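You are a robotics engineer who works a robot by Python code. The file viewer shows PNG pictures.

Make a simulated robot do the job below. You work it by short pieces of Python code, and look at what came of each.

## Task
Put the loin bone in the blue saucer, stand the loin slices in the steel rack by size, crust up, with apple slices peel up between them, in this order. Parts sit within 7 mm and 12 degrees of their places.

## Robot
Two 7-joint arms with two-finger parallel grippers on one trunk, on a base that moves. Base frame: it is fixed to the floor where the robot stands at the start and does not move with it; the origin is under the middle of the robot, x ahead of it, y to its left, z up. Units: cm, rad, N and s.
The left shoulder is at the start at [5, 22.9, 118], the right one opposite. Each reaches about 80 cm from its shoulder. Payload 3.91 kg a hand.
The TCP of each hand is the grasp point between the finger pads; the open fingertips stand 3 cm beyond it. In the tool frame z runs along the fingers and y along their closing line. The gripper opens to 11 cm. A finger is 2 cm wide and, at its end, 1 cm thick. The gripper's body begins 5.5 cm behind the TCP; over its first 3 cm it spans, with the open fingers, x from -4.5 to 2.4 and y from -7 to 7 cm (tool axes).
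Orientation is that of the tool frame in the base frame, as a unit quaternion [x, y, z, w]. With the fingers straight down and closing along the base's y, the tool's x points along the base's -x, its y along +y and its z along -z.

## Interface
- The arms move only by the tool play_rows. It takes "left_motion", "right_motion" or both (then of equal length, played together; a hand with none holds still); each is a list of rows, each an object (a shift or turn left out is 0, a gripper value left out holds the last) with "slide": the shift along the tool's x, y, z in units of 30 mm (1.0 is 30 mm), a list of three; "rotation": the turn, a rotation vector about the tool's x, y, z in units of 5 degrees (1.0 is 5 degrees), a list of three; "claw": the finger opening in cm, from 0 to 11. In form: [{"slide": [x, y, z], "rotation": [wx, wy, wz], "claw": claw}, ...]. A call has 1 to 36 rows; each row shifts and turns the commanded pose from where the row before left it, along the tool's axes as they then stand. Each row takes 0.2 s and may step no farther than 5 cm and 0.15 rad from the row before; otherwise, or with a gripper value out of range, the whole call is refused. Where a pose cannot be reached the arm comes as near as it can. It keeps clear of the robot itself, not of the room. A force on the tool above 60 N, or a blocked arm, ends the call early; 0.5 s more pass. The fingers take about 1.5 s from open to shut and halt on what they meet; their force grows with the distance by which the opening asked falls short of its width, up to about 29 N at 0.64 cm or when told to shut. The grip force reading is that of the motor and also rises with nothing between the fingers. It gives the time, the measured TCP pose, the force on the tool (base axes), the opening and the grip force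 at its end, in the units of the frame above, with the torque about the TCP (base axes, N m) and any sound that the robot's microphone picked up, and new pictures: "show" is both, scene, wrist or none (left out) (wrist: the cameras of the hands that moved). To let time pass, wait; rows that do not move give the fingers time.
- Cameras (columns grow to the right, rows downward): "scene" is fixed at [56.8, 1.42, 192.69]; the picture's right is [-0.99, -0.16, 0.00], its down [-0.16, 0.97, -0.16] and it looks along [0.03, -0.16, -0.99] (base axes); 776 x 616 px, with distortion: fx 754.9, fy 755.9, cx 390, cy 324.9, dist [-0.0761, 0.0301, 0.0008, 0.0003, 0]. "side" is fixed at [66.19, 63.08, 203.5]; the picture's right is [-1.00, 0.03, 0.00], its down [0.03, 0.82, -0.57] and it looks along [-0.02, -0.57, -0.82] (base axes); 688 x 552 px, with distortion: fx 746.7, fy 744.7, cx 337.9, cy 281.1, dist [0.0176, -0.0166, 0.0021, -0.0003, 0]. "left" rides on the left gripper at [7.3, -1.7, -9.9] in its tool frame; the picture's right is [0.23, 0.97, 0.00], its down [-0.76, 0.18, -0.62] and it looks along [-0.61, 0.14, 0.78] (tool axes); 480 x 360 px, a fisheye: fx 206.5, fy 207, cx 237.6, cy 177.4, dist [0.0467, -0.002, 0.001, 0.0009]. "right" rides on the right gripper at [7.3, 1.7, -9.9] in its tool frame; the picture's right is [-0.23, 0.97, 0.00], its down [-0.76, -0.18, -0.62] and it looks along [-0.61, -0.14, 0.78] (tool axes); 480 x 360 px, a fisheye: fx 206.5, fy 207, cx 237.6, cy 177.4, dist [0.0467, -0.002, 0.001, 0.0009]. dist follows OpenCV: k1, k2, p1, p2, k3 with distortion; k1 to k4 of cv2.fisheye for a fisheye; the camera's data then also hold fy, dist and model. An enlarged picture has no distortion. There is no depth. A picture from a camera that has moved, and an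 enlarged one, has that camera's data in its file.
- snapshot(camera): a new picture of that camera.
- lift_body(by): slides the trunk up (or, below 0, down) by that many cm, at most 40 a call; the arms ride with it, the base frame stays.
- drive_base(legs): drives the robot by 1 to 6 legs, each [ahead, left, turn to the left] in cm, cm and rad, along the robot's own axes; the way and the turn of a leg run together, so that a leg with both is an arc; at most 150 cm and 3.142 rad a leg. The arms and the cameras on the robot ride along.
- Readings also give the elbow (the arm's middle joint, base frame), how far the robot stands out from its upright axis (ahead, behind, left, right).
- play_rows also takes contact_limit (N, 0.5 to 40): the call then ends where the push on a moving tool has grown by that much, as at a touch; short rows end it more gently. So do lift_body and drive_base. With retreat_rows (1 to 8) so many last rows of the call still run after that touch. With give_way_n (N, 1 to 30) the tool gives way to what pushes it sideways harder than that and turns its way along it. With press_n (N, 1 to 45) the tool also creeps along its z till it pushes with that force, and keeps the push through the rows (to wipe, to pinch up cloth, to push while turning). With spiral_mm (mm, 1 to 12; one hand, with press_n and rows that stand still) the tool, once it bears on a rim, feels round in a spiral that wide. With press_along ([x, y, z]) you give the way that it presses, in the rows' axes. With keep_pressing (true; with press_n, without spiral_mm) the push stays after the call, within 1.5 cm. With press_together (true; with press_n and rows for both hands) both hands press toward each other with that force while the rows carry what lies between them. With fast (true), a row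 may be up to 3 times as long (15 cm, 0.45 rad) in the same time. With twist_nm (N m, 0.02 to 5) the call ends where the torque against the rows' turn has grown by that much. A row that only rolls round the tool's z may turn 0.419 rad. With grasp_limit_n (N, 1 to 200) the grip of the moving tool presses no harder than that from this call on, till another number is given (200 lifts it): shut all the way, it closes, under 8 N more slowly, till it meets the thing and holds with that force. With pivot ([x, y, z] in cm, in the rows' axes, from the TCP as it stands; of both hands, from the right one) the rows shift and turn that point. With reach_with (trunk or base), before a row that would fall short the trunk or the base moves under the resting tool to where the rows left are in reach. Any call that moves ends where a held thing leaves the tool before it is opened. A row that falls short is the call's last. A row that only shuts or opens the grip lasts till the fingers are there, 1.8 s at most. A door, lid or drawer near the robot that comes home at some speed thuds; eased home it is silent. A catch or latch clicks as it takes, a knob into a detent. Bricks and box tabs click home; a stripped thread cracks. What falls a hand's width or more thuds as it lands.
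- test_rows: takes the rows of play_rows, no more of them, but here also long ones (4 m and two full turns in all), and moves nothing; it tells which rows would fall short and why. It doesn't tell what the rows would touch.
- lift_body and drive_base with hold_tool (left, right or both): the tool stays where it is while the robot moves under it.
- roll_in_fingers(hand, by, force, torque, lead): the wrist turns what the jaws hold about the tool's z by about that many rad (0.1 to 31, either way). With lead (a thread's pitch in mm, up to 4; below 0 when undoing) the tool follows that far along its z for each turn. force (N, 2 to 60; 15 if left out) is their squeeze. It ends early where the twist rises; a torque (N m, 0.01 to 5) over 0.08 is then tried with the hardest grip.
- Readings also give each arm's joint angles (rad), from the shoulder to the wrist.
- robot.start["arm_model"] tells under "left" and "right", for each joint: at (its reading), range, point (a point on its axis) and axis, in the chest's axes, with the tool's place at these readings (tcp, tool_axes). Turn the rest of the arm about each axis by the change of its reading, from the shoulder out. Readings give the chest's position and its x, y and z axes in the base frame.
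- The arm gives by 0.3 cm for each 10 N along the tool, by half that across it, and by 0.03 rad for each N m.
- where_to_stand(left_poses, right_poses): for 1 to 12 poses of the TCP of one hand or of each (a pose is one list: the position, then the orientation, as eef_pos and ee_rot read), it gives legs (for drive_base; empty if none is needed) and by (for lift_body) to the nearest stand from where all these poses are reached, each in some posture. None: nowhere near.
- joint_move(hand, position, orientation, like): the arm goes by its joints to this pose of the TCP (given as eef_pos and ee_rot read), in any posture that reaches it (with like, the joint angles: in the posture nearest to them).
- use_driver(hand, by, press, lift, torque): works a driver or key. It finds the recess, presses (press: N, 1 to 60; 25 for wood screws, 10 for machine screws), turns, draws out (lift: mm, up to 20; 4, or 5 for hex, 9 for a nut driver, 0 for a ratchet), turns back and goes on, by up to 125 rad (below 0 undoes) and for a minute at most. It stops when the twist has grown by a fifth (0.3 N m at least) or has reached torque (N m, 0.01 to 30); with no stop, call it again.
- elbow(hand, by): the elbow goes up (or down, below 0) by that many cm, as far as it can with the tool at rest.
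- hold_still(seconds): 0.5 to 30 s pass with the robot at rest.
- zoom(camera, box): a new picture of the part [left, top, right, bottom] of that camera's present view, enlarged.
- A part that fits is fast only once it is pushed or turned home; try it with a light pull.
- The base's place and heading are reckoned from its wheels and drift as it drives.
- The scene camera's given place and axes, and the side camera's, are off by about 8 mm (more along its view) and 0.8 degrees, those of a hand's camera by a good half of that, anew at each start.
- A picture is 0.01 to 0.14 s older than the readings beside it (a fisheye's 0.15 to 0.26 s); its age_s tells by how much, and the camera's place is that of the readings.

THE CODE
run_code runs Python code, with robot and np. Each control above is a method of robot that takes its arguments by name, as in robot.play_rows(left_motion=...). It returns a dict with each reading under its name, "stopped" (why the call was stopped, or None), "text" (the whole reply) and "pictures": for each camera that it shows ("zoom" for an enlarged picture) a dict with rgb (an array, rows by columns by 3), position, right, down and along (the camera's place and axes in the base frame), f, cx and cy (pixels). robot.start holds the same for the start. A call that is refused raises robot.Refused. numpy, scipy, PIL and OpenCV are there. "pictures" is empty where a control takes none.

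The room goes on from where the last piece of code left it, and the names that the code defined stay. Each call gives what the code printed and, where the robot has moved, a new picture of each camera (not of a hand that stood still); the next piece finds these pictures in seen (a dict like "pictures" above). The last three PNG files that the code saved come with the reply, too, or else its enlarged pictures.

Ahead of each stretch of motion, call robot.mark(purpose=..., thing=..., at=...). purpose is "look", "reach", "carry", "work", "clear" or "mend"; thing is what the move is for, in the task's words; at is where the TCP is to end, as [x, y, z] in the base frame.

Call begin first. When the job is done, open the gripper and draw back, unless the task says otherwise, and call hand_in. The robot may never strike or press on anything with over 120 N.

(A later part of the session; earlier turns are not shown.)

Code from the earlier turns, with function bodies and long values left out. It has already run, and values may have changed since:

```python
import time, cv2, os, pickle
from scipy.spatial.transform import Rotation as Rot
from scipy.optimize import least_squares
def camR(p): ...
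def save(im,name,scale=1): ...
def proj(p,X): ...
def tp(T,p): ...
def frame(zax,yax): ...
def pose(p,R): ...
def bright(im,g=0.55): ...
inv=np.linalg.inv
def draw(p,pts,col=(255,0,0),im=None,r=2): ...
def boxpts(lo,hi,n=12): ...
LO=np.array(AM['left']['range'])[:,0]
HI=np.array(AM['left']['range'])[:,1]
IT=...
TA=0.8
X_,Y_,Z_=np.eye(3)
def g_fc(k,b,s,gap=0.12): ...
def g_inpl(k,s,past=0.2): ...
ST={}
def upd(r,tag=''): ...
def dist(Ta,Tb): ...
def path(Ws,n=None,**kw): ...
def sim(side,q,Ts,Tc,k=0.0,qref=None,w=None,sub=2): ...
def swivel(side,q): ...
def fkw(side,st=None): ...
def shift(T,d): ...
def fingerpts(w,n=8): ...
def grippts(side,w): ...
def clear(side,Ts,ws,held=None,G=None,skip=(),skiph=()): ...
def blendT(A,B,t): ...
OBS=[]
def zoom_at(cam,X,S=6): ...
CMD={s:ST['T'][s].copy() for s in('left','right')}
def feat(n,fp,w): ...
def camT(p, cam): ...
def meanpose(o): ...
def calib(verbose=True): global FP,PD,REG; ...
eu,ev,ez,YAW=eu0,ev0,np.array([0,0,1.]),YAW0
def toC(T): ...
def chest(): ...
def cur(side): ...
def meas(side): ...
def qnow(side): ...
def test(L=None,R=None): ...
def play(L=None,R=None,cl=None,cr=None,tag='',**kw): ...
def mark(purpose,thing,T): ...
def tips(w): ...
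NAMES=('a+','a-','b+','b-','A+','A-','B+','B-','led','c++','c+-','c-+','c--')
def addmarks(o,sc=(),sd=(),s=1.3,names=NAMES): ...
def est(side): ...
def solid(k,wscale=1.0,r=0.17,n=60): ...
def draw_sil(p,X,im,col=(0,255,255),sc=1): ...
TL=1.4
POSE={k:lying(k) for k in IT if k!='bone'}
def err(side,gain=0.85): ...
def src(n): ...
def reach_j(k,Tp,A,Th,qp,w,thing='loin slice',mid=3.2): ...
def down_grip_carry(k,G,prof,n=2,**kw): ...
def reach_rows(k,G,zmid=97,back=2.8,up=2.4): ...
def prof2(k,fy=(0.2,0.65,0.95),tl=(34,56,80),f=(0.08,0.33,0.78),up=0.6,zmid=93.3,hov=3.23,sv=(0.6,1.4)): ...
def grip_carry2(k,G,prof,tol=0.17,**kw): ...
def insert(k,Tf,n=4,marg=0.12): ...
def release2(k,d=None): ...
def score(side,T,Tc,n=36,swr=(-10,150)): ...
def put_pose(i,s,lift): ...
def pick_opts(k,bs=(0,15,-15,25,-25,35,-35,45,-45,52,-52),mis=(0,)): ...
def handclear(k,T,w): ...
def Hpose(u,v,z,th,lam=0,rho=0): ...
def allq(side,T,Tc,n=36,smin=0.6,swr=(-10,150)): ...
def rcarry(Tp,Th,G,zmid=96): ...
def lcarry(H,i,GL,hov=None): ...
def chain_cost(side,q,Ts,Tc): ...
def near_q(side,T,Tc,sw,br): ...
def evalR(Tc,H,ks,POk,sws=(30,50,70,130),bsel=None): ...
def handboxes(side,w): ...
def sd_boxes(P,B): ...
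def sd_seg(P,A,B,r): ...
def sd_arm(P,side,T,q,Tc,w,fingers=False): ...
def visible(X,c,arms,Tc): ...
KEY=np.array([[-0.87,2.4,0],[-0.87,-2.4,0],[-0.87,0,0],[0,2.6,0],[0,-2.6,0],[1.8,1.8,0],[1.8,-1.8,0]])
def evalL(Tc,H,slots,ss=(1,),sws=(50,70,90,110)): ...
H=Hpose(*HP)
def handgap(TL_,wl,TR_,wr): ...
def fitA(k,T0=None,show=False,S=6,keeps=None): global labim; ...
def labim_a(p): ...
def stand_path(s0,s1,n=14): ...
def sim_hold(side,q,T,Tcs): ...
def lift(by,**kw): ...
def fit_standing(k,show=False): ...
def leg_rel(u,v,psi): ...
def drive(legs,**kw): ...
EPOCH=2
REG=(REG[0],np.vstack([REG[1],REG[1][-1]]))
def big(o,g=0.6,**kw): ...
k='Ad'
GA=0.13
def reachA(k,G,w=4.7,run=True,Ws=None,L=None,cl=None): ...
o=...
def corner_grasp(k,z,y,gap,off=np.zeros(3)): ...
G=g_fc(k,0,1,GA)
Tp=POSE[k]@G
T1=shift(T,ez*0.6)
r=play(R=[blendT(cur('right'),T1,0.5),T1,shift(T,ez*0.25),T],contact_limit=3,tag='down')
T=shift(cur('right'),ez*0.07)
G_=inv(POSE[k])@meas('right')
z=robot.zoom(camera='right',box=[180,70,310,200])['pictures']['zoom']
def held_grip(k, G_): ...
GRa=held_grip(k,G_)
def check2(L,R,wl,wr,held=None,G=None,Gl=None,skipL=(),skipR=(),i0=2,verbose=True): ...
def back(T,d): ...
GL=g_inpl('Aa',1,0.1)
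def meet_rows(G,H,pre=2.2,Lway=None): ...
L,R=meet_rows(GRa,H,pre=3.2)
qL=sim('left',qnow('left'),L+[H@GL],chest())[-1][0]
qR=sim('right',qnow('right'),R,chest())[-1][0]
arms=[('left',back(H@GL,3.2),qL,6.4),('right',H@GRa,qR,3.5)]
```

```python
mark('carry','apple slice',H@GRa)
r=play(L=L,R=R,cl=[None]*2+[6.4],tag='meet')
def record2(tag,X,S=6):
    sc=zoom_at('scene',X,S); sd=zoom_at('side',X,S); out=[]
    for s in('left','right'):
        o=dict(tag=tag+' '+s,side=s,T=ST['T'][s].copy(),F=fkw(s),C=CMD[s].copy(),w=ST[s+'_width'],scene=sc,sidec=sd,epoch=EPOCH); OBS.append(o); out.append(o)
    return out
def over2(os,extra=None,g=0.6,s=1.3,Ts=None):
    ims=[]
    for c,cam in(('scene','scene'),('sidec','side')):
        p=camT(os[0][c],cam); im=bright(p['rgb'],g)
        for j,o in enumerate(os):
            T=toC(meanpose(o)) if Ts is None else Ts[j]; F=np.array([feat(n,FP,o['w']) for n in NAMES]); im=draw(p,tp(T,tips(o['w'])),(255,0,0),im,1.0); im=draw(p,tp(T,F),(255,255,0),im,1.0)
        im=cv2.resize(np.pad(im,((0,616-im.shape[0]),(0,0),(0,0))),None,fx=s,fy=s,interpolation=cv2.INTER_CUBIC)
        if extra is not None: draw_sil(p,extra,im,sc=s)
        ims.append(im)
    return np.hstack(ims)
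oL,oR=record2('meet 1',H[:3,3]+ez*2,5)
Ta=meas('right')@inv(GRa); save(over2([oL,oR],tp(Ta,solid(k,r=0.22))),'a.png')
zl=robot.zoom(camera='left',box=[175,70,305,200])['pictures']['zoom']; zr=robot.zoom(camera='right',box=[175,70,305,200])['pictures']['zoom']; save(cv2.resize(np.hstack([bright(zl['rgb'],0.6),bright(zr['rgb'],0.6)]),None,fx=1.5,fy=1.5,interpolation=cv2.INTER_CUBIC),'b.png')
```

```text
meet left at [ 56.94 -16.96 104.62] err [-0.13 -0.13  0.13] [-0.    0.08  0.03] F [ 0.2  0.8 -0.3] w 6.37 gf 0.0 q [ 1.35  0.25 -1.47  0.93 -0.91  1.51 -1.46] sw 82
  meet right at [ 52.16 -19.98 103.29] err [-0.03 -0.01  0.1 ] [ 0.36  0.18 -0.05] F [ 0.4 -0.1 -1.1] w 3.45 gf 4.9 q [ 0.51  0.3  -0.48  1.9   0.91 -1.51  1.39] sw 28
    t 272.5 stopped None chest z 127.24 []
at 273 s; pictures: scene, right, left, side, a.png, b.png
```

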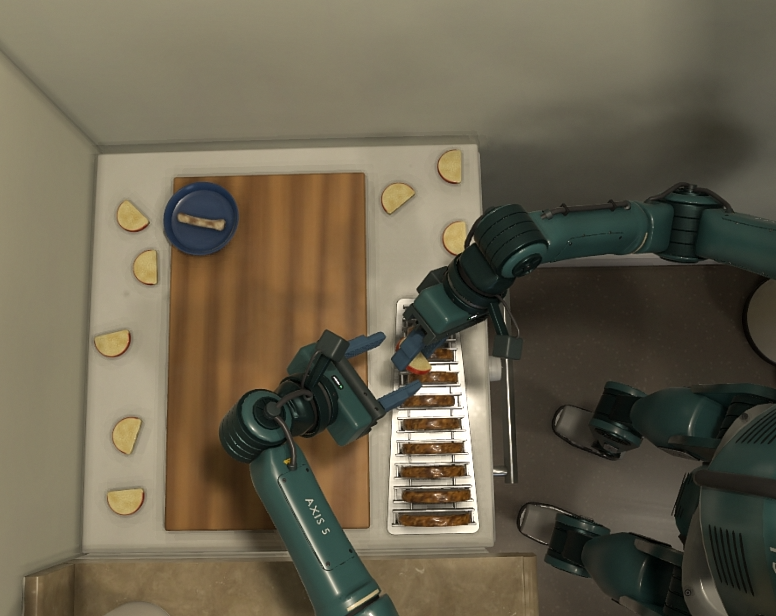

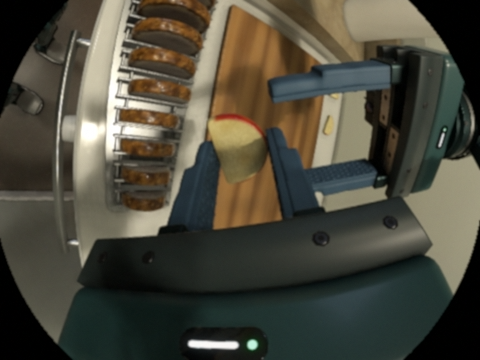

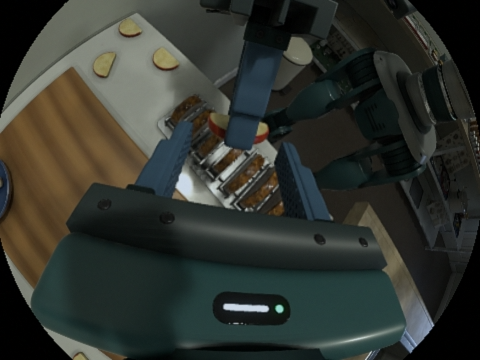

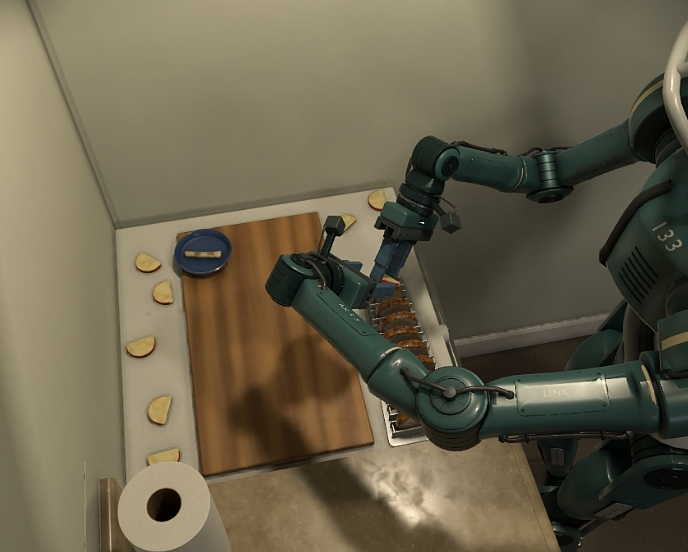

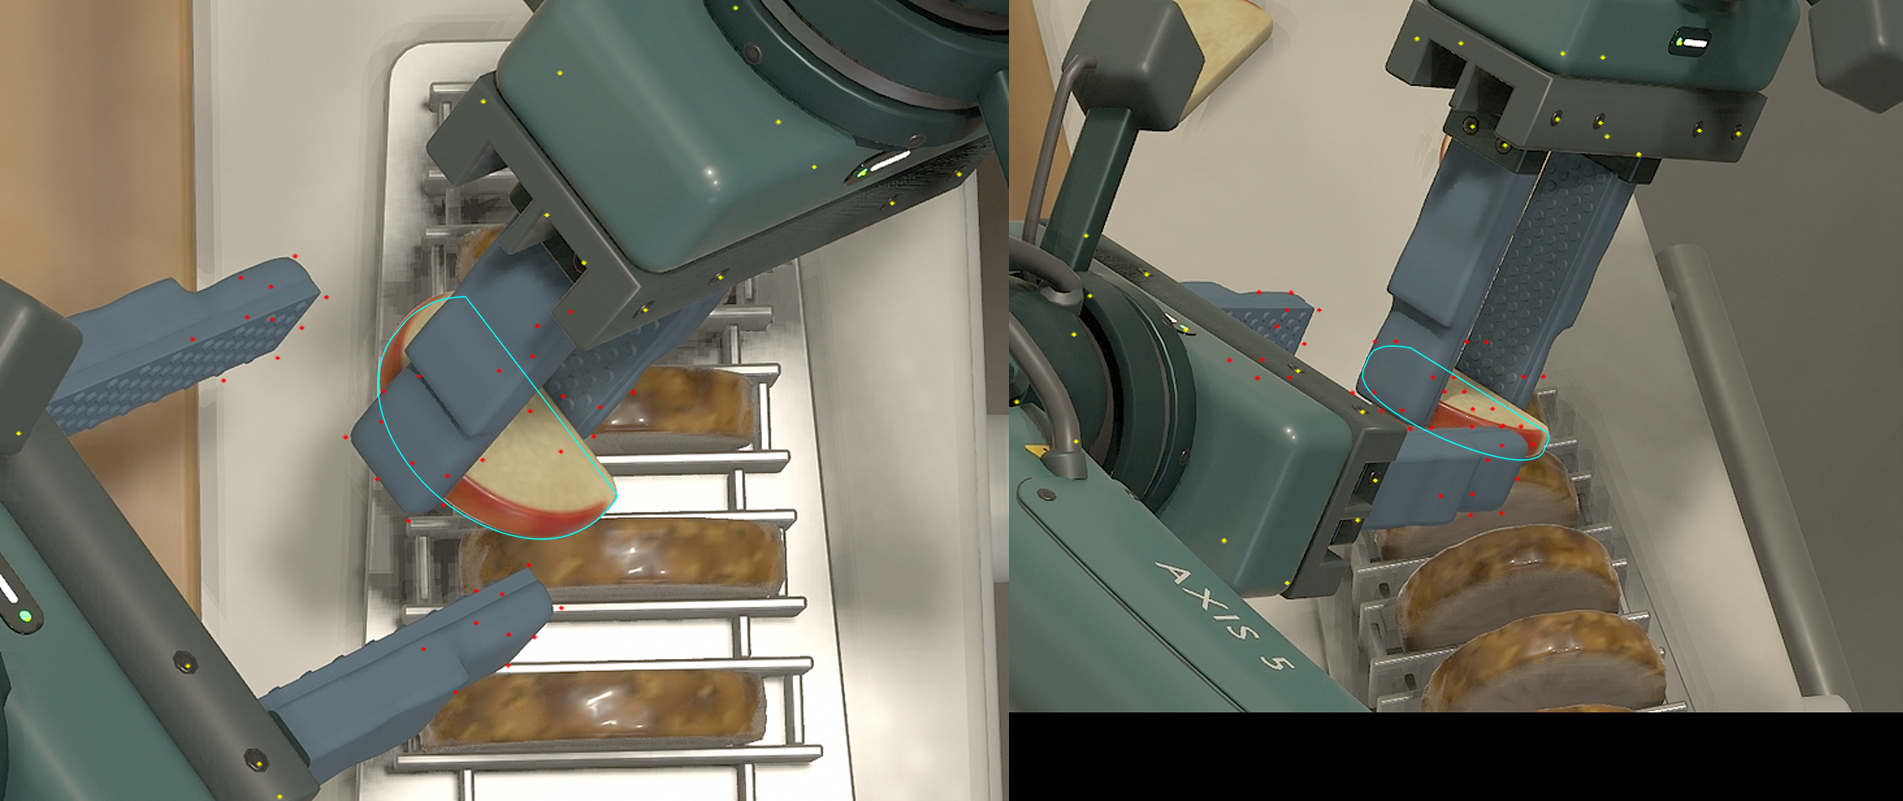

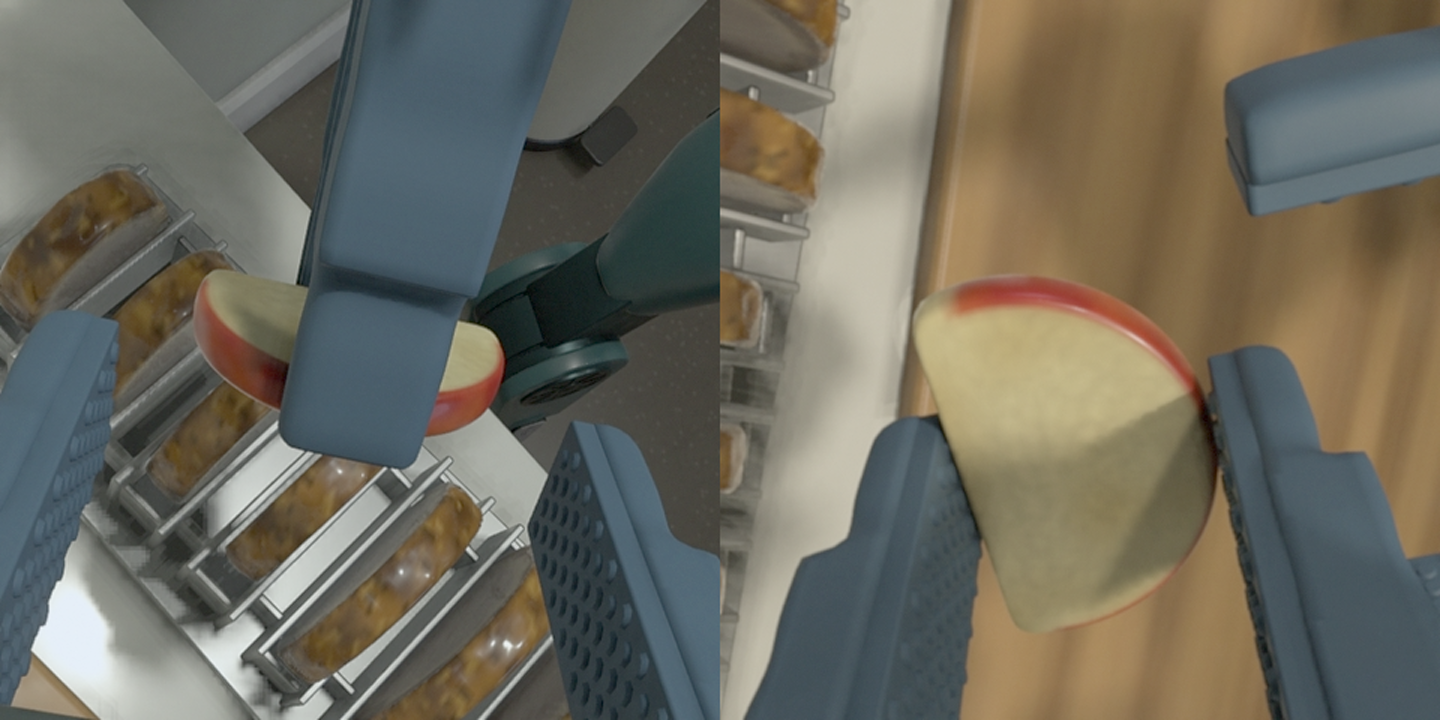

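```python
addmarks(oL,sc=[(185,661),(257,759),(25,615)],names=('a+','a-','b+','b-','led')); m_=oL['marks']['scene']; addmarks(oL,sd=[(1373,477)],names=('c++','c+-','c-+','c--')); oL['marks']['scene']=m_
addmarks(oR,sc=[(643,308),(718,276),(861,173)],sd=[(1556,118),(1599,121),(1698,130),(1736,133),(1678,41)],names=('a+','a-','b+','b-','led'))
calib(False); print(REG[1][2],PD[-3:].round(3))
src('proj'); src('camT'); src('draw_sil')
def wzoom(side,box):
    p=robot.zoom(camera=side,box=box)['pictures']['zoom']; Ti=inv(ST['T'][side]); q=dict(p); q['position']=tp(Ti,p['position'])[0]
    for a in('right','down','along'): q[a]=Ti[:3,:3]@np.array(p[a])
    q['w']=ST[side+'_width']; return q
WZ=[wzoom('left',b) for b in([85,160,185,260],[290,190,390,290],[205,260,305,360],[150,100,230,180],[250,125,330,205])]
print(WZ[0]['position'],WZ[0]['f'],WZ[0]['rgb'].shape,[k_ for k_ in WZ[0] if k_!='rgb'])
save(np.hstack([bright(p['rgb'],0.5) for p in WZ[:3]]),'a.png'); save(cv2.resize(np.hstack([bright(p['rgb'],0.55) for p in WZ[3:]]),None,fx=2,fy=2,interpolation=cv2.INTER_CUBIC),'b.png')
```

```text
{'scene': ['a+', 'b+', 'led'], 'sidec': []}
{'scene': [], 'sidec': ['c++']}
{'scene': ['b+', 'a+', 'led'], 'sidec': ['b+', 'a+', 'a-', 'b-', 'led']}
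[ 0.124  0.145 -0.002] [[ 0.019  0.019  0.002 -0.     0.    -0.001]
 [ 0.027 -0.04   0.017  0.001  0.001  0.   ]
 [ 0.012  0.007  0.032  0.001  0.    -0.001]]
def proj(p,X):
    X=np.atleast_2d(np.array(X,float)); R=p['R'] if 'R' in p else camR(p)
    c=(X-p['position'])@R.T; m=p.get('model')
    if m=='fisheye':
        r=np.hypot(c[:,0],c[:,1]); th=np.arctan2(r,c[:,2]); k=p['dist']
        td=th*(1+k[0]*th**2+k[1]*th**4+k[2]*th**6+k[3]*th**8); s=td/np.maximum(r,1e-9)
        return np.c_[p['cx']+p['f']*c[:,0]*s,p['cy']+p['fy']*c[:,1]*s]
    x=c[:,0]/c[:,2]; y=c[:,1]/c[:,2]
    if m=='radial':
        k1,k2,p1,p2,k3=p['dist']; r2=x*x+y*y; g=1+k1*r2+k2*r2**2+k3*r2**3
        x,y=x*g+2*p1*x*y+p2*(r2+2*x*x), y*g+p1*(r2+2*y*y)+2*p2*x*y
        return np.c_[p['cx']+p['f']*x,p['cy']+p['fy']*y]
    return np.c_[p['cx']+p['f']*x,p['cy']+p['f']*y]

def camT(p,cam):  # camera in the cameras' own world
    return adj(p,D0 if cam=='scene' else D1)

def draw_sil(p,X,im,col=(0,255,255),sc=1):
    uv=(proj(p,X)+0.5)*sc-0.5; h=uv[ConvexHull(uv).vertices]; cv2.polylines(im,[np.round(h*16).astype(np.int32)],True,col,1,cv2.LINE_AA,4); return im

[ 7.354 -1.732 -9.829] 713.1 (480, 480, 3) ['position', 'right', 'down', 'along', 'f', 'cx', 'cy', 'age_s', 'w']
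at 273 s; pictures: a.png, b.png
```

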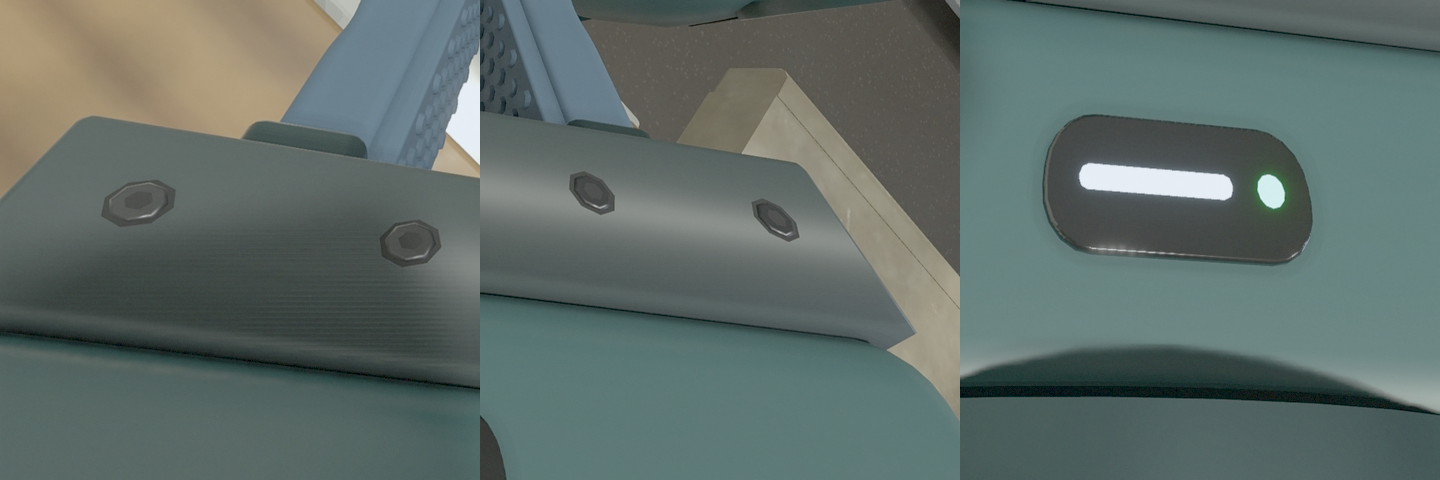

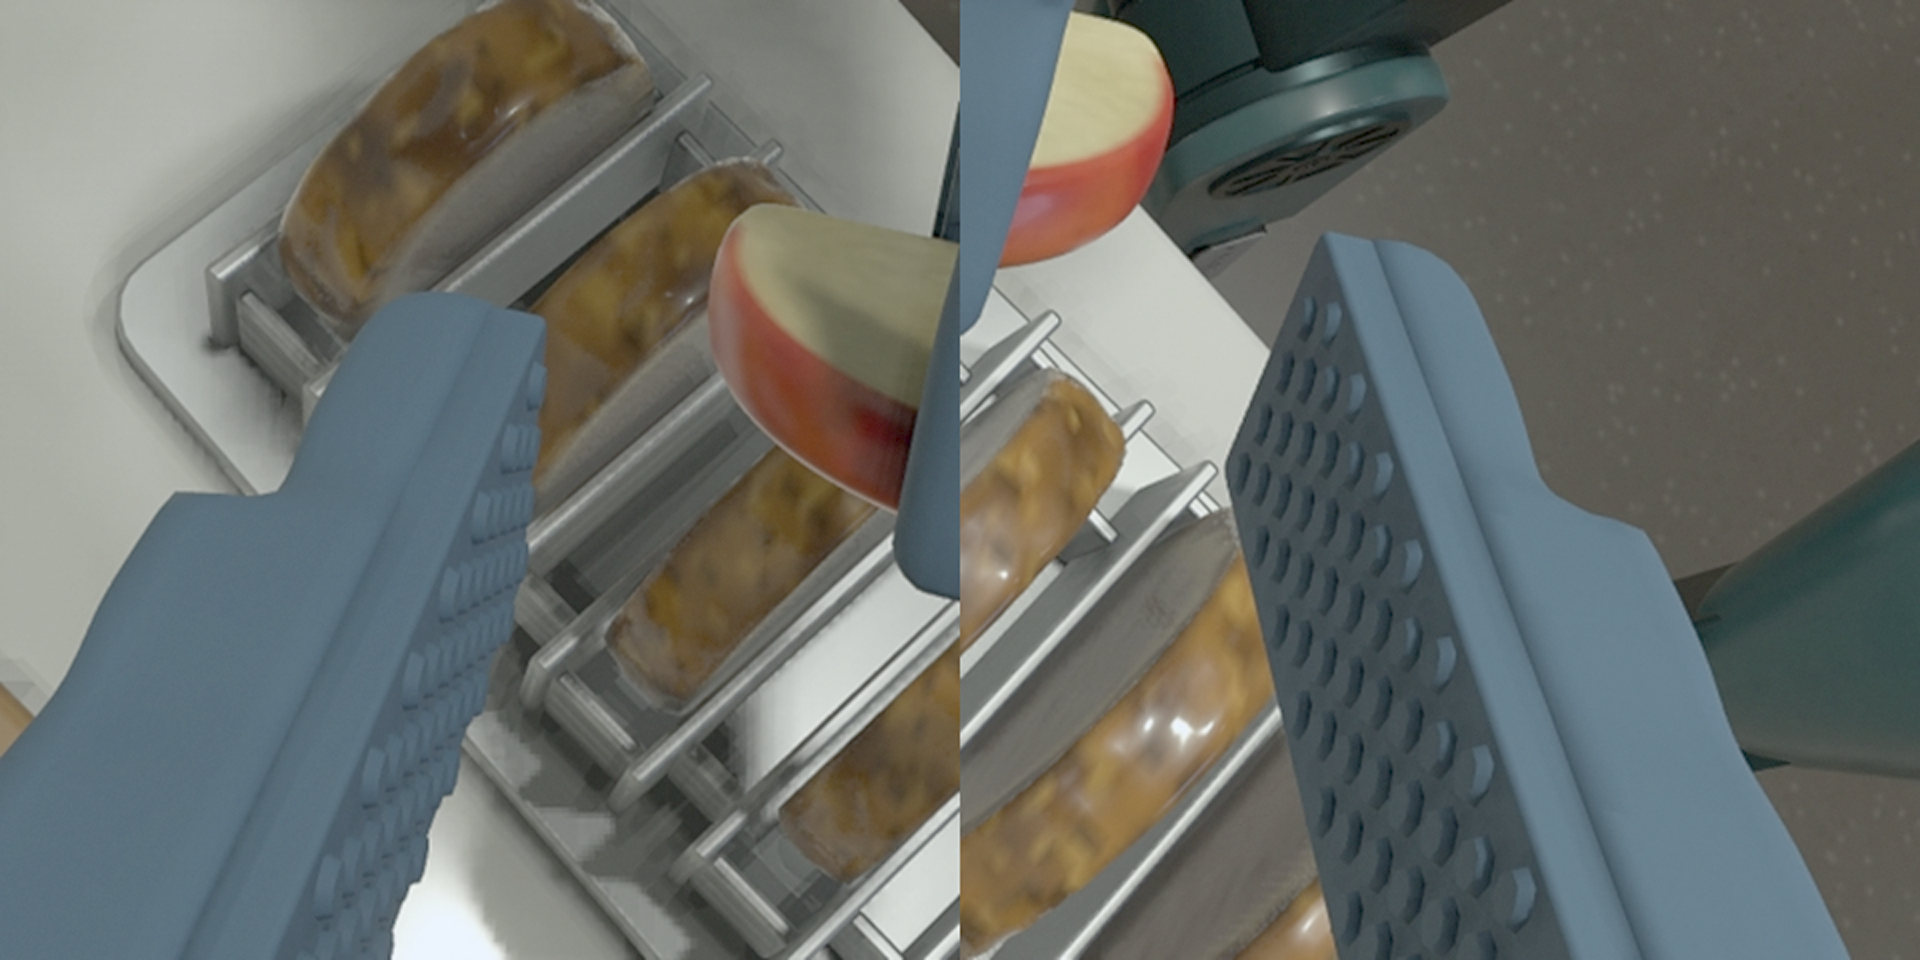

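```python
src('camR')
def orth(R): U,_,Vt=np.linalg.svd(np.array(R,float)); return U@Vt
WNOM={'left':(np.array([7.3,-1.7,-9.9]),orth([[0.23,0.97,0],[-0.76,0.18,-0.62],[-0.61,0.14,0.78]])),'right':(np.array([7.3,1.7,-9.9]),orth([[-0.23,0.97,0],[-0.76,-0.18,-0.62],[-0.61,-0.14,0.78]]))}
WC={'left':np.zeros(6),'right':np.zeros(6)}
def wzoom(side,box,raw=None):
    raw=raw or robot.snapshot(camera=side)['pictures'][side]; p=robot.zoom(camera=side,box=box)['pictures']['zoom']
    q={k_:p[k_] for k_ in('rgb','f','cx','cy')}; q['Rrel']=orth(camR(p))@orth(camR(raw)).T; q['side']=side; q['w']=ST[side+'_width']; return q
def wcam(q,T=np.eye(4),d=None):
    d=WC[q['side']] if d is None else d; p0,R0=WNOM[q['side']]; o=dict(q); o.pop('_laba',None)
    o['position']=tp(T,p0+d[:3])[0]; o['R']=q['Rrel']@R0@Rot.from_rotvec(d[3:]).as_matrix().T@T[:3,:3].T; return o
raw=robot.snapshot(camera='left')['pictures']['left']
WZ=[wzoom('left',b,raw) for b in([85,160,185,260],[290,190,390,290],[205,260,305,360],[150,100,230,180],[250,125,330,205])]
h2=lambda x,y:((x+0.5)/2-0.5,(y+0.5)/2-0.5)
MK=[(0,'b-',(138,201)),(0,'a-',(411,242)),(1,'a+',(112,191)),(1,'b+',(295,218)),(2,'led',(311,191)),(3,(1,-1),h2(546,320)),(4,(1,1),h2(367,236)),(4,(-1,1),h2(267,468))]
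def wres(x,MK,WZ,det=False):
    d=x[:6]; a,dy,z0=x[6:9]; fp=FP.copy(); fp[:7]+=x[9:16]; r=[]
    for i,n,uv in MK:
        X=feat(n,fp,WZ[i]['w']) if isinstance(n,str) else np.array([n[0]*a,n[1]*(WZ[i]['w']/2+dy),z0])
        r+=list(proj(wcam(WZ[i],d=d),X)[0]-uv)
    if det: return np.round(r,1)
    return np.r_[np.array(r)/1.0,d/[.3,.3,.3,.008,.008,.008],(a-0.95)/0.05,(dy-0.06)/0.05,(z0-2.95)/0.04,x[9:16]/0.02]
so=least_squares(wres,np.r_[np.zeros(6),0.95,0.06,2.95,np.zeros(7)],args=(MK,WZ)); print(so.x.round(3),wres(so.x,MK,WZ,True)); WC['left']=so.x[:6]; PADC=so.x[6:9]
q=wzoom('left',[185,75,295,185],raw)
TLm=toC(meanpose(oL)); TLm=pose(TLm[:3,3]+PD[-2,:3],Rot.from_rotvec(PD[-2,3:]).as_matrix()@TLm[:3,:3]); TRm=toC(meanpose(oR)); TRm=pose(TRm[:3,3]+PD[-1,:3],Rot.from_rotvec(PD[-1,3:]).as_matrix()@TRm[:3,:3])
Ta=TRm@inv(GRa); im=cv2.resize(bright(q['rgb'],0.6),None,fx=2,fy=2,interpolation=cv2.INTER_CUBIC); draw_sil(wcam(q,TLm),tp(Ta,solid(k,r=0.22)),im,sc=2)
draw_sil(wcam(q,TLm),tp(TRm,boxpts((-1,3.45/2,0.3),(1,3.45/2+1,3),2)),im,(255,255,0),2); save(im,'a.png')
print((inv(TLm)@Ta).round(3))
```

```text
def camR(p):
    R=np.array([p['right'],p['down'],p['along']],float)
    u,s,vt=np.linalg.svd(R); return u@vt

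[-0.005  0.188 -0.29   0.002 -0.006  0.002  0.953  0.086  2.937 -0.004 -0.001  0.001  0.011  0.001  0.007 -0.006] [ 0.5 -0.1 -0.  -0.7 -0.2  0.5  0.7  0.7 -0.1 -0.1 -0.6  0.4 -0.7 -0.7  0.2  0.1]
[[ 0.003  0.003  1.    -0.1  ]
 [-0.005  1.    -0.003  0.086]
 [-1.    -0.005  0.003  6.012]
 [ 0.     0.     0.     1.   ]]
at 273 s; pictures: a.png
```

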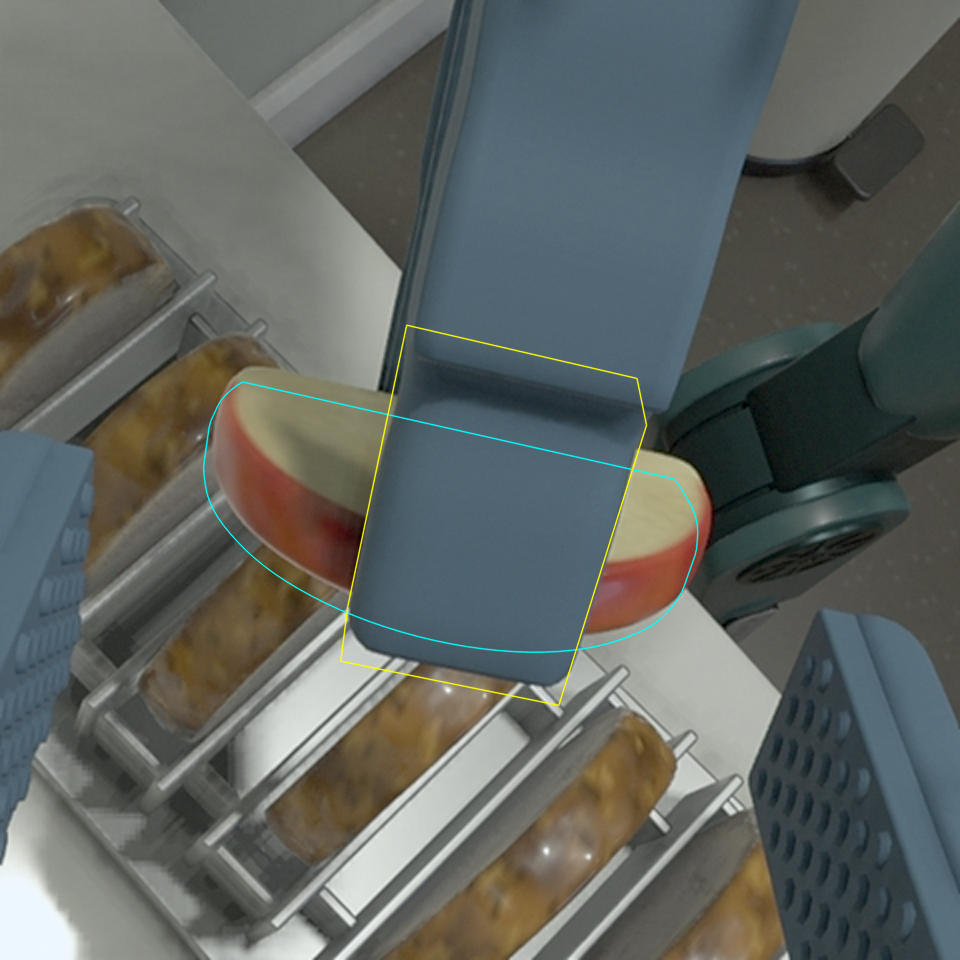

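```python
print(raw['age_s'],raw['right'],raw['position'],oL['scene']['age_s'],oL['sidec']['age_s'])
upd(robot.hold_still(seconds=0.5),'wait')
raw=robot.snapshot(camera='left')['pictures']['left']; print(raw['age_s'],raw['position'])
q2=wzoom('left',[185,75,295,185],raw)
ims=[]
for q_ in(q,q2):
    im=cv2.resize(bright(q_['rgb'],0.6),None,fx=2,fy=2,interpolation=cv2.INTER_CUBIC); draw_sil(wcam(q_,TLm),tp(Ta,solid(k,r=0.22)),im,sc=2)
    for uv in proj(wcam(q_),[[sx*PADC[0],sy*(q_['w']/2+PADC[1]),PADC[2]] for sx in(1,-1) for sy in(1,-1)]): cv2.circle(im,tuple(np.round((uv+0.5)*2-0.5).astype(int)),3,(255,0,0),-1)
    ims.append(im)
save(np.hstack(ims),'a.png'); print(q['f'])
```

```text
0.215 [-0.767  0.563  0.308] [ 63.28  -7.59 116.54] 0.095 0.086
0.226 [ 63.28  -7.59 116.53]
818.1
at 273 s; pictures: scene, side, a.png
```

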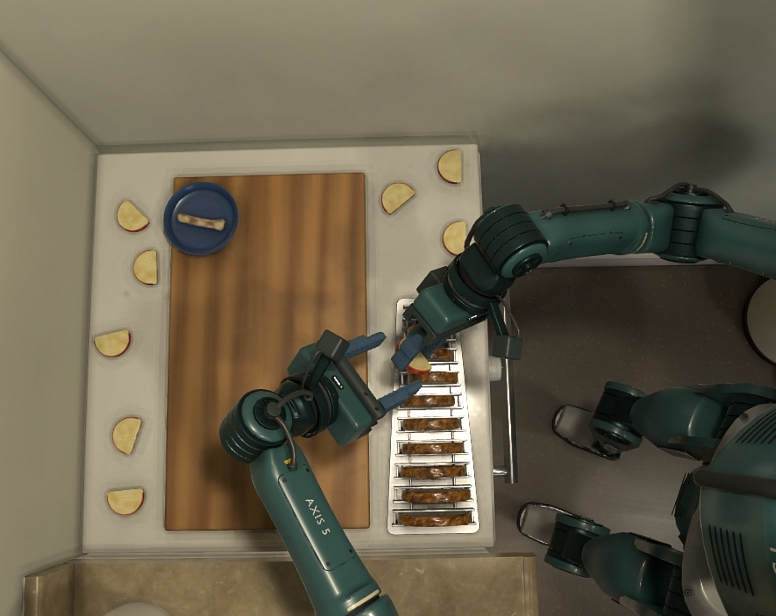

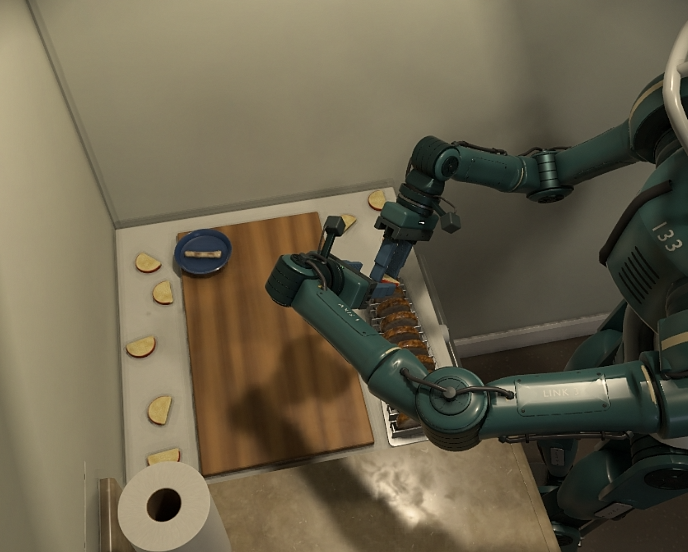

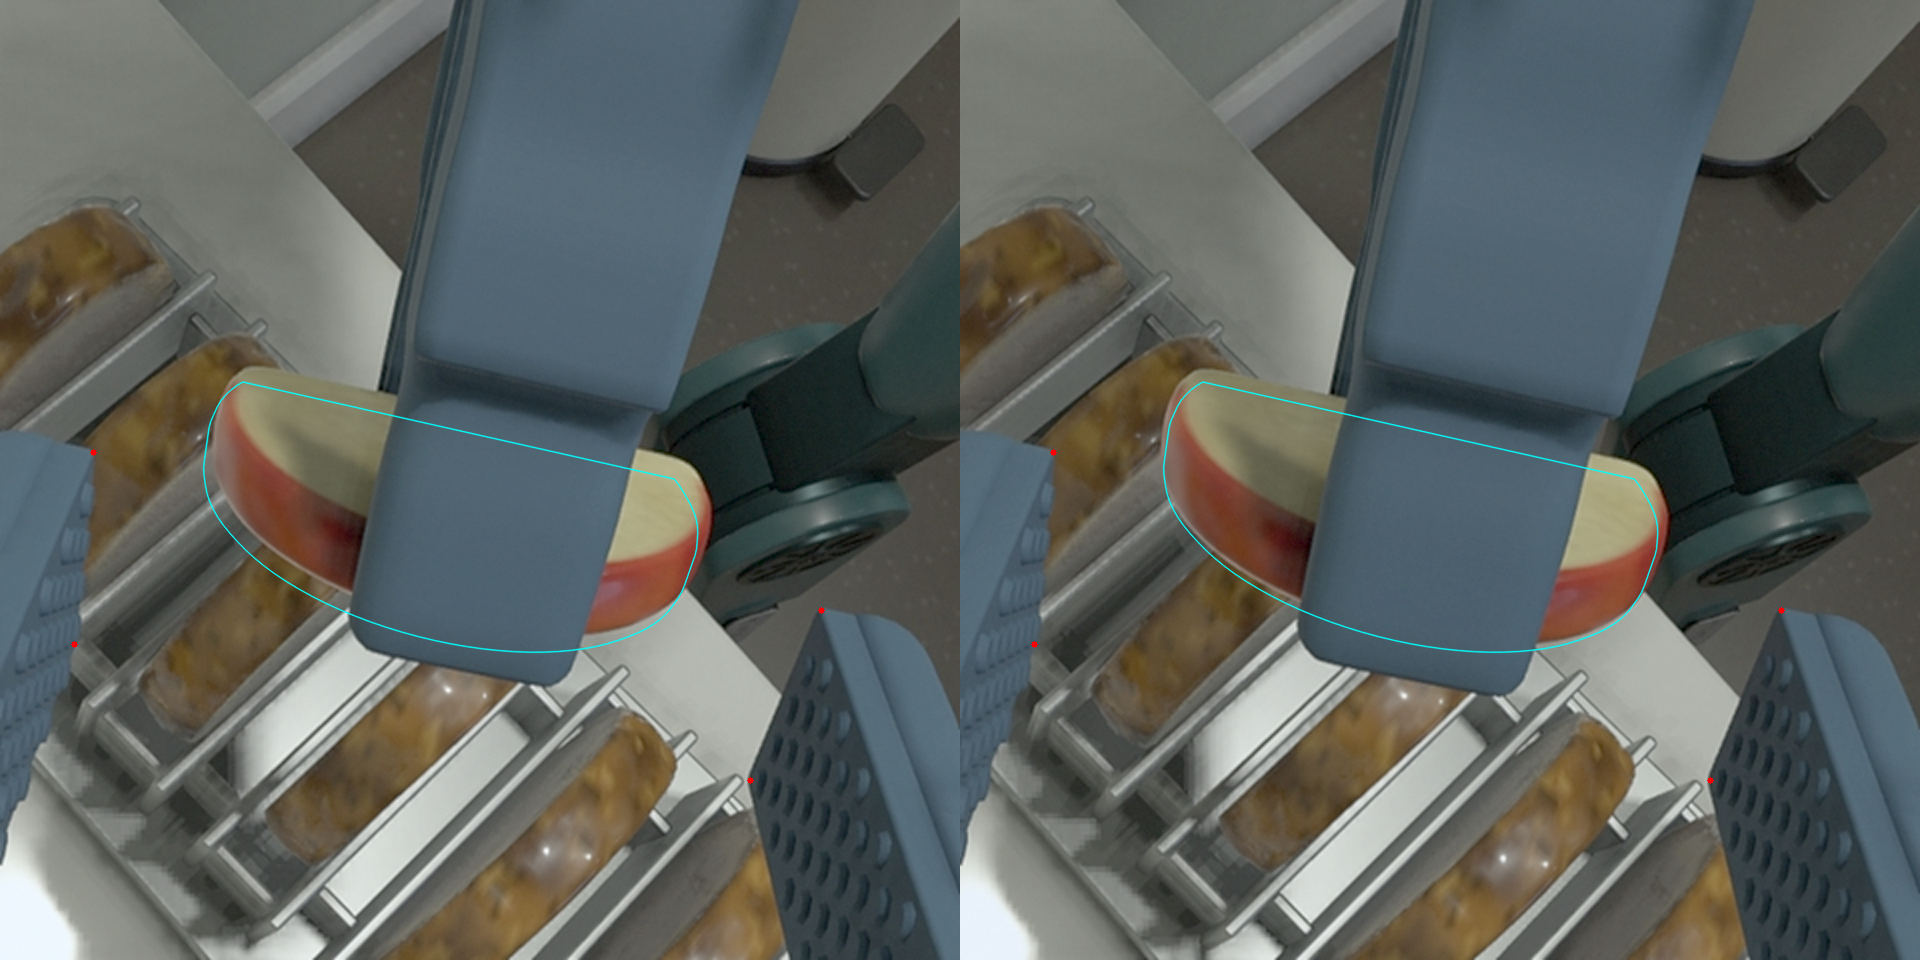

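```python
def solidA(w=5.3,h=3.55,d=0.87,t=0.8,r=0.2,rc=0.4,n=50):
    a=w/2-rc; b=h-d-rc; t0=np.arccos(-(d-rc)/b); tt=np.linspace(-t0,t0,n); core=np.c_[b*np.cos(tt),a*np.sin(tt)]; nr=np.c_[np.cos(tt)/b,np.sin(tt)/a]; nr/=np.linalg.norm(nr,axis=1,keepdims=True)
    a0=np.arctan2(nr[-1,1],nr[-1,0]); an=np.linspace(a0,np.pi,6)[1:]
    core=np.vstack([core,np.tile(core[-1],(5,1)),np.tile(core[0],(5,1))]); nr=np.vstack([nr,np.c_[np.cos(an),np.sin(an)],np.c_[np.cos(an),-np.sin(an)]]); P=[]
    for ph in np.linspace(0,np.pi/2,4):
        for s in(1,-1): P.append(np.c_[core+nr*(rc-r+r*np.cos(ph)),np.full(len(core),s*(t/2-r+r*np.sin(ph)))])
    return np.vstack(P)
OBS[-2:]=[]
oL,oR=record2('meet 1',H[:3,3]+ez*2,5)
SA=solidA(); Ta=meas('right')@inv(GRa); save(over2([oL,oR],tp(Ta,SA)),'a.png')
rawR=robot.snapshot(camera='right')['pictures']['right']
WZR=[wzoom('right',b,rawR) for b in([80,205,180,305],[300,185,400,285],[180,260,280,360],[180,105,290,215])]
save(np.hstack([bright(p['rgb'],0.5) for p in WZR[:3]]),'b.png'); save(cv2.resize(bright(WZR[3]['rgb'],0.55),None,fx=2,fy=2,interpolation=cv2.INTER_CUBIC),'c.png')
```

```text
at 273 s; pictures: a.png, b.png, c.png
```

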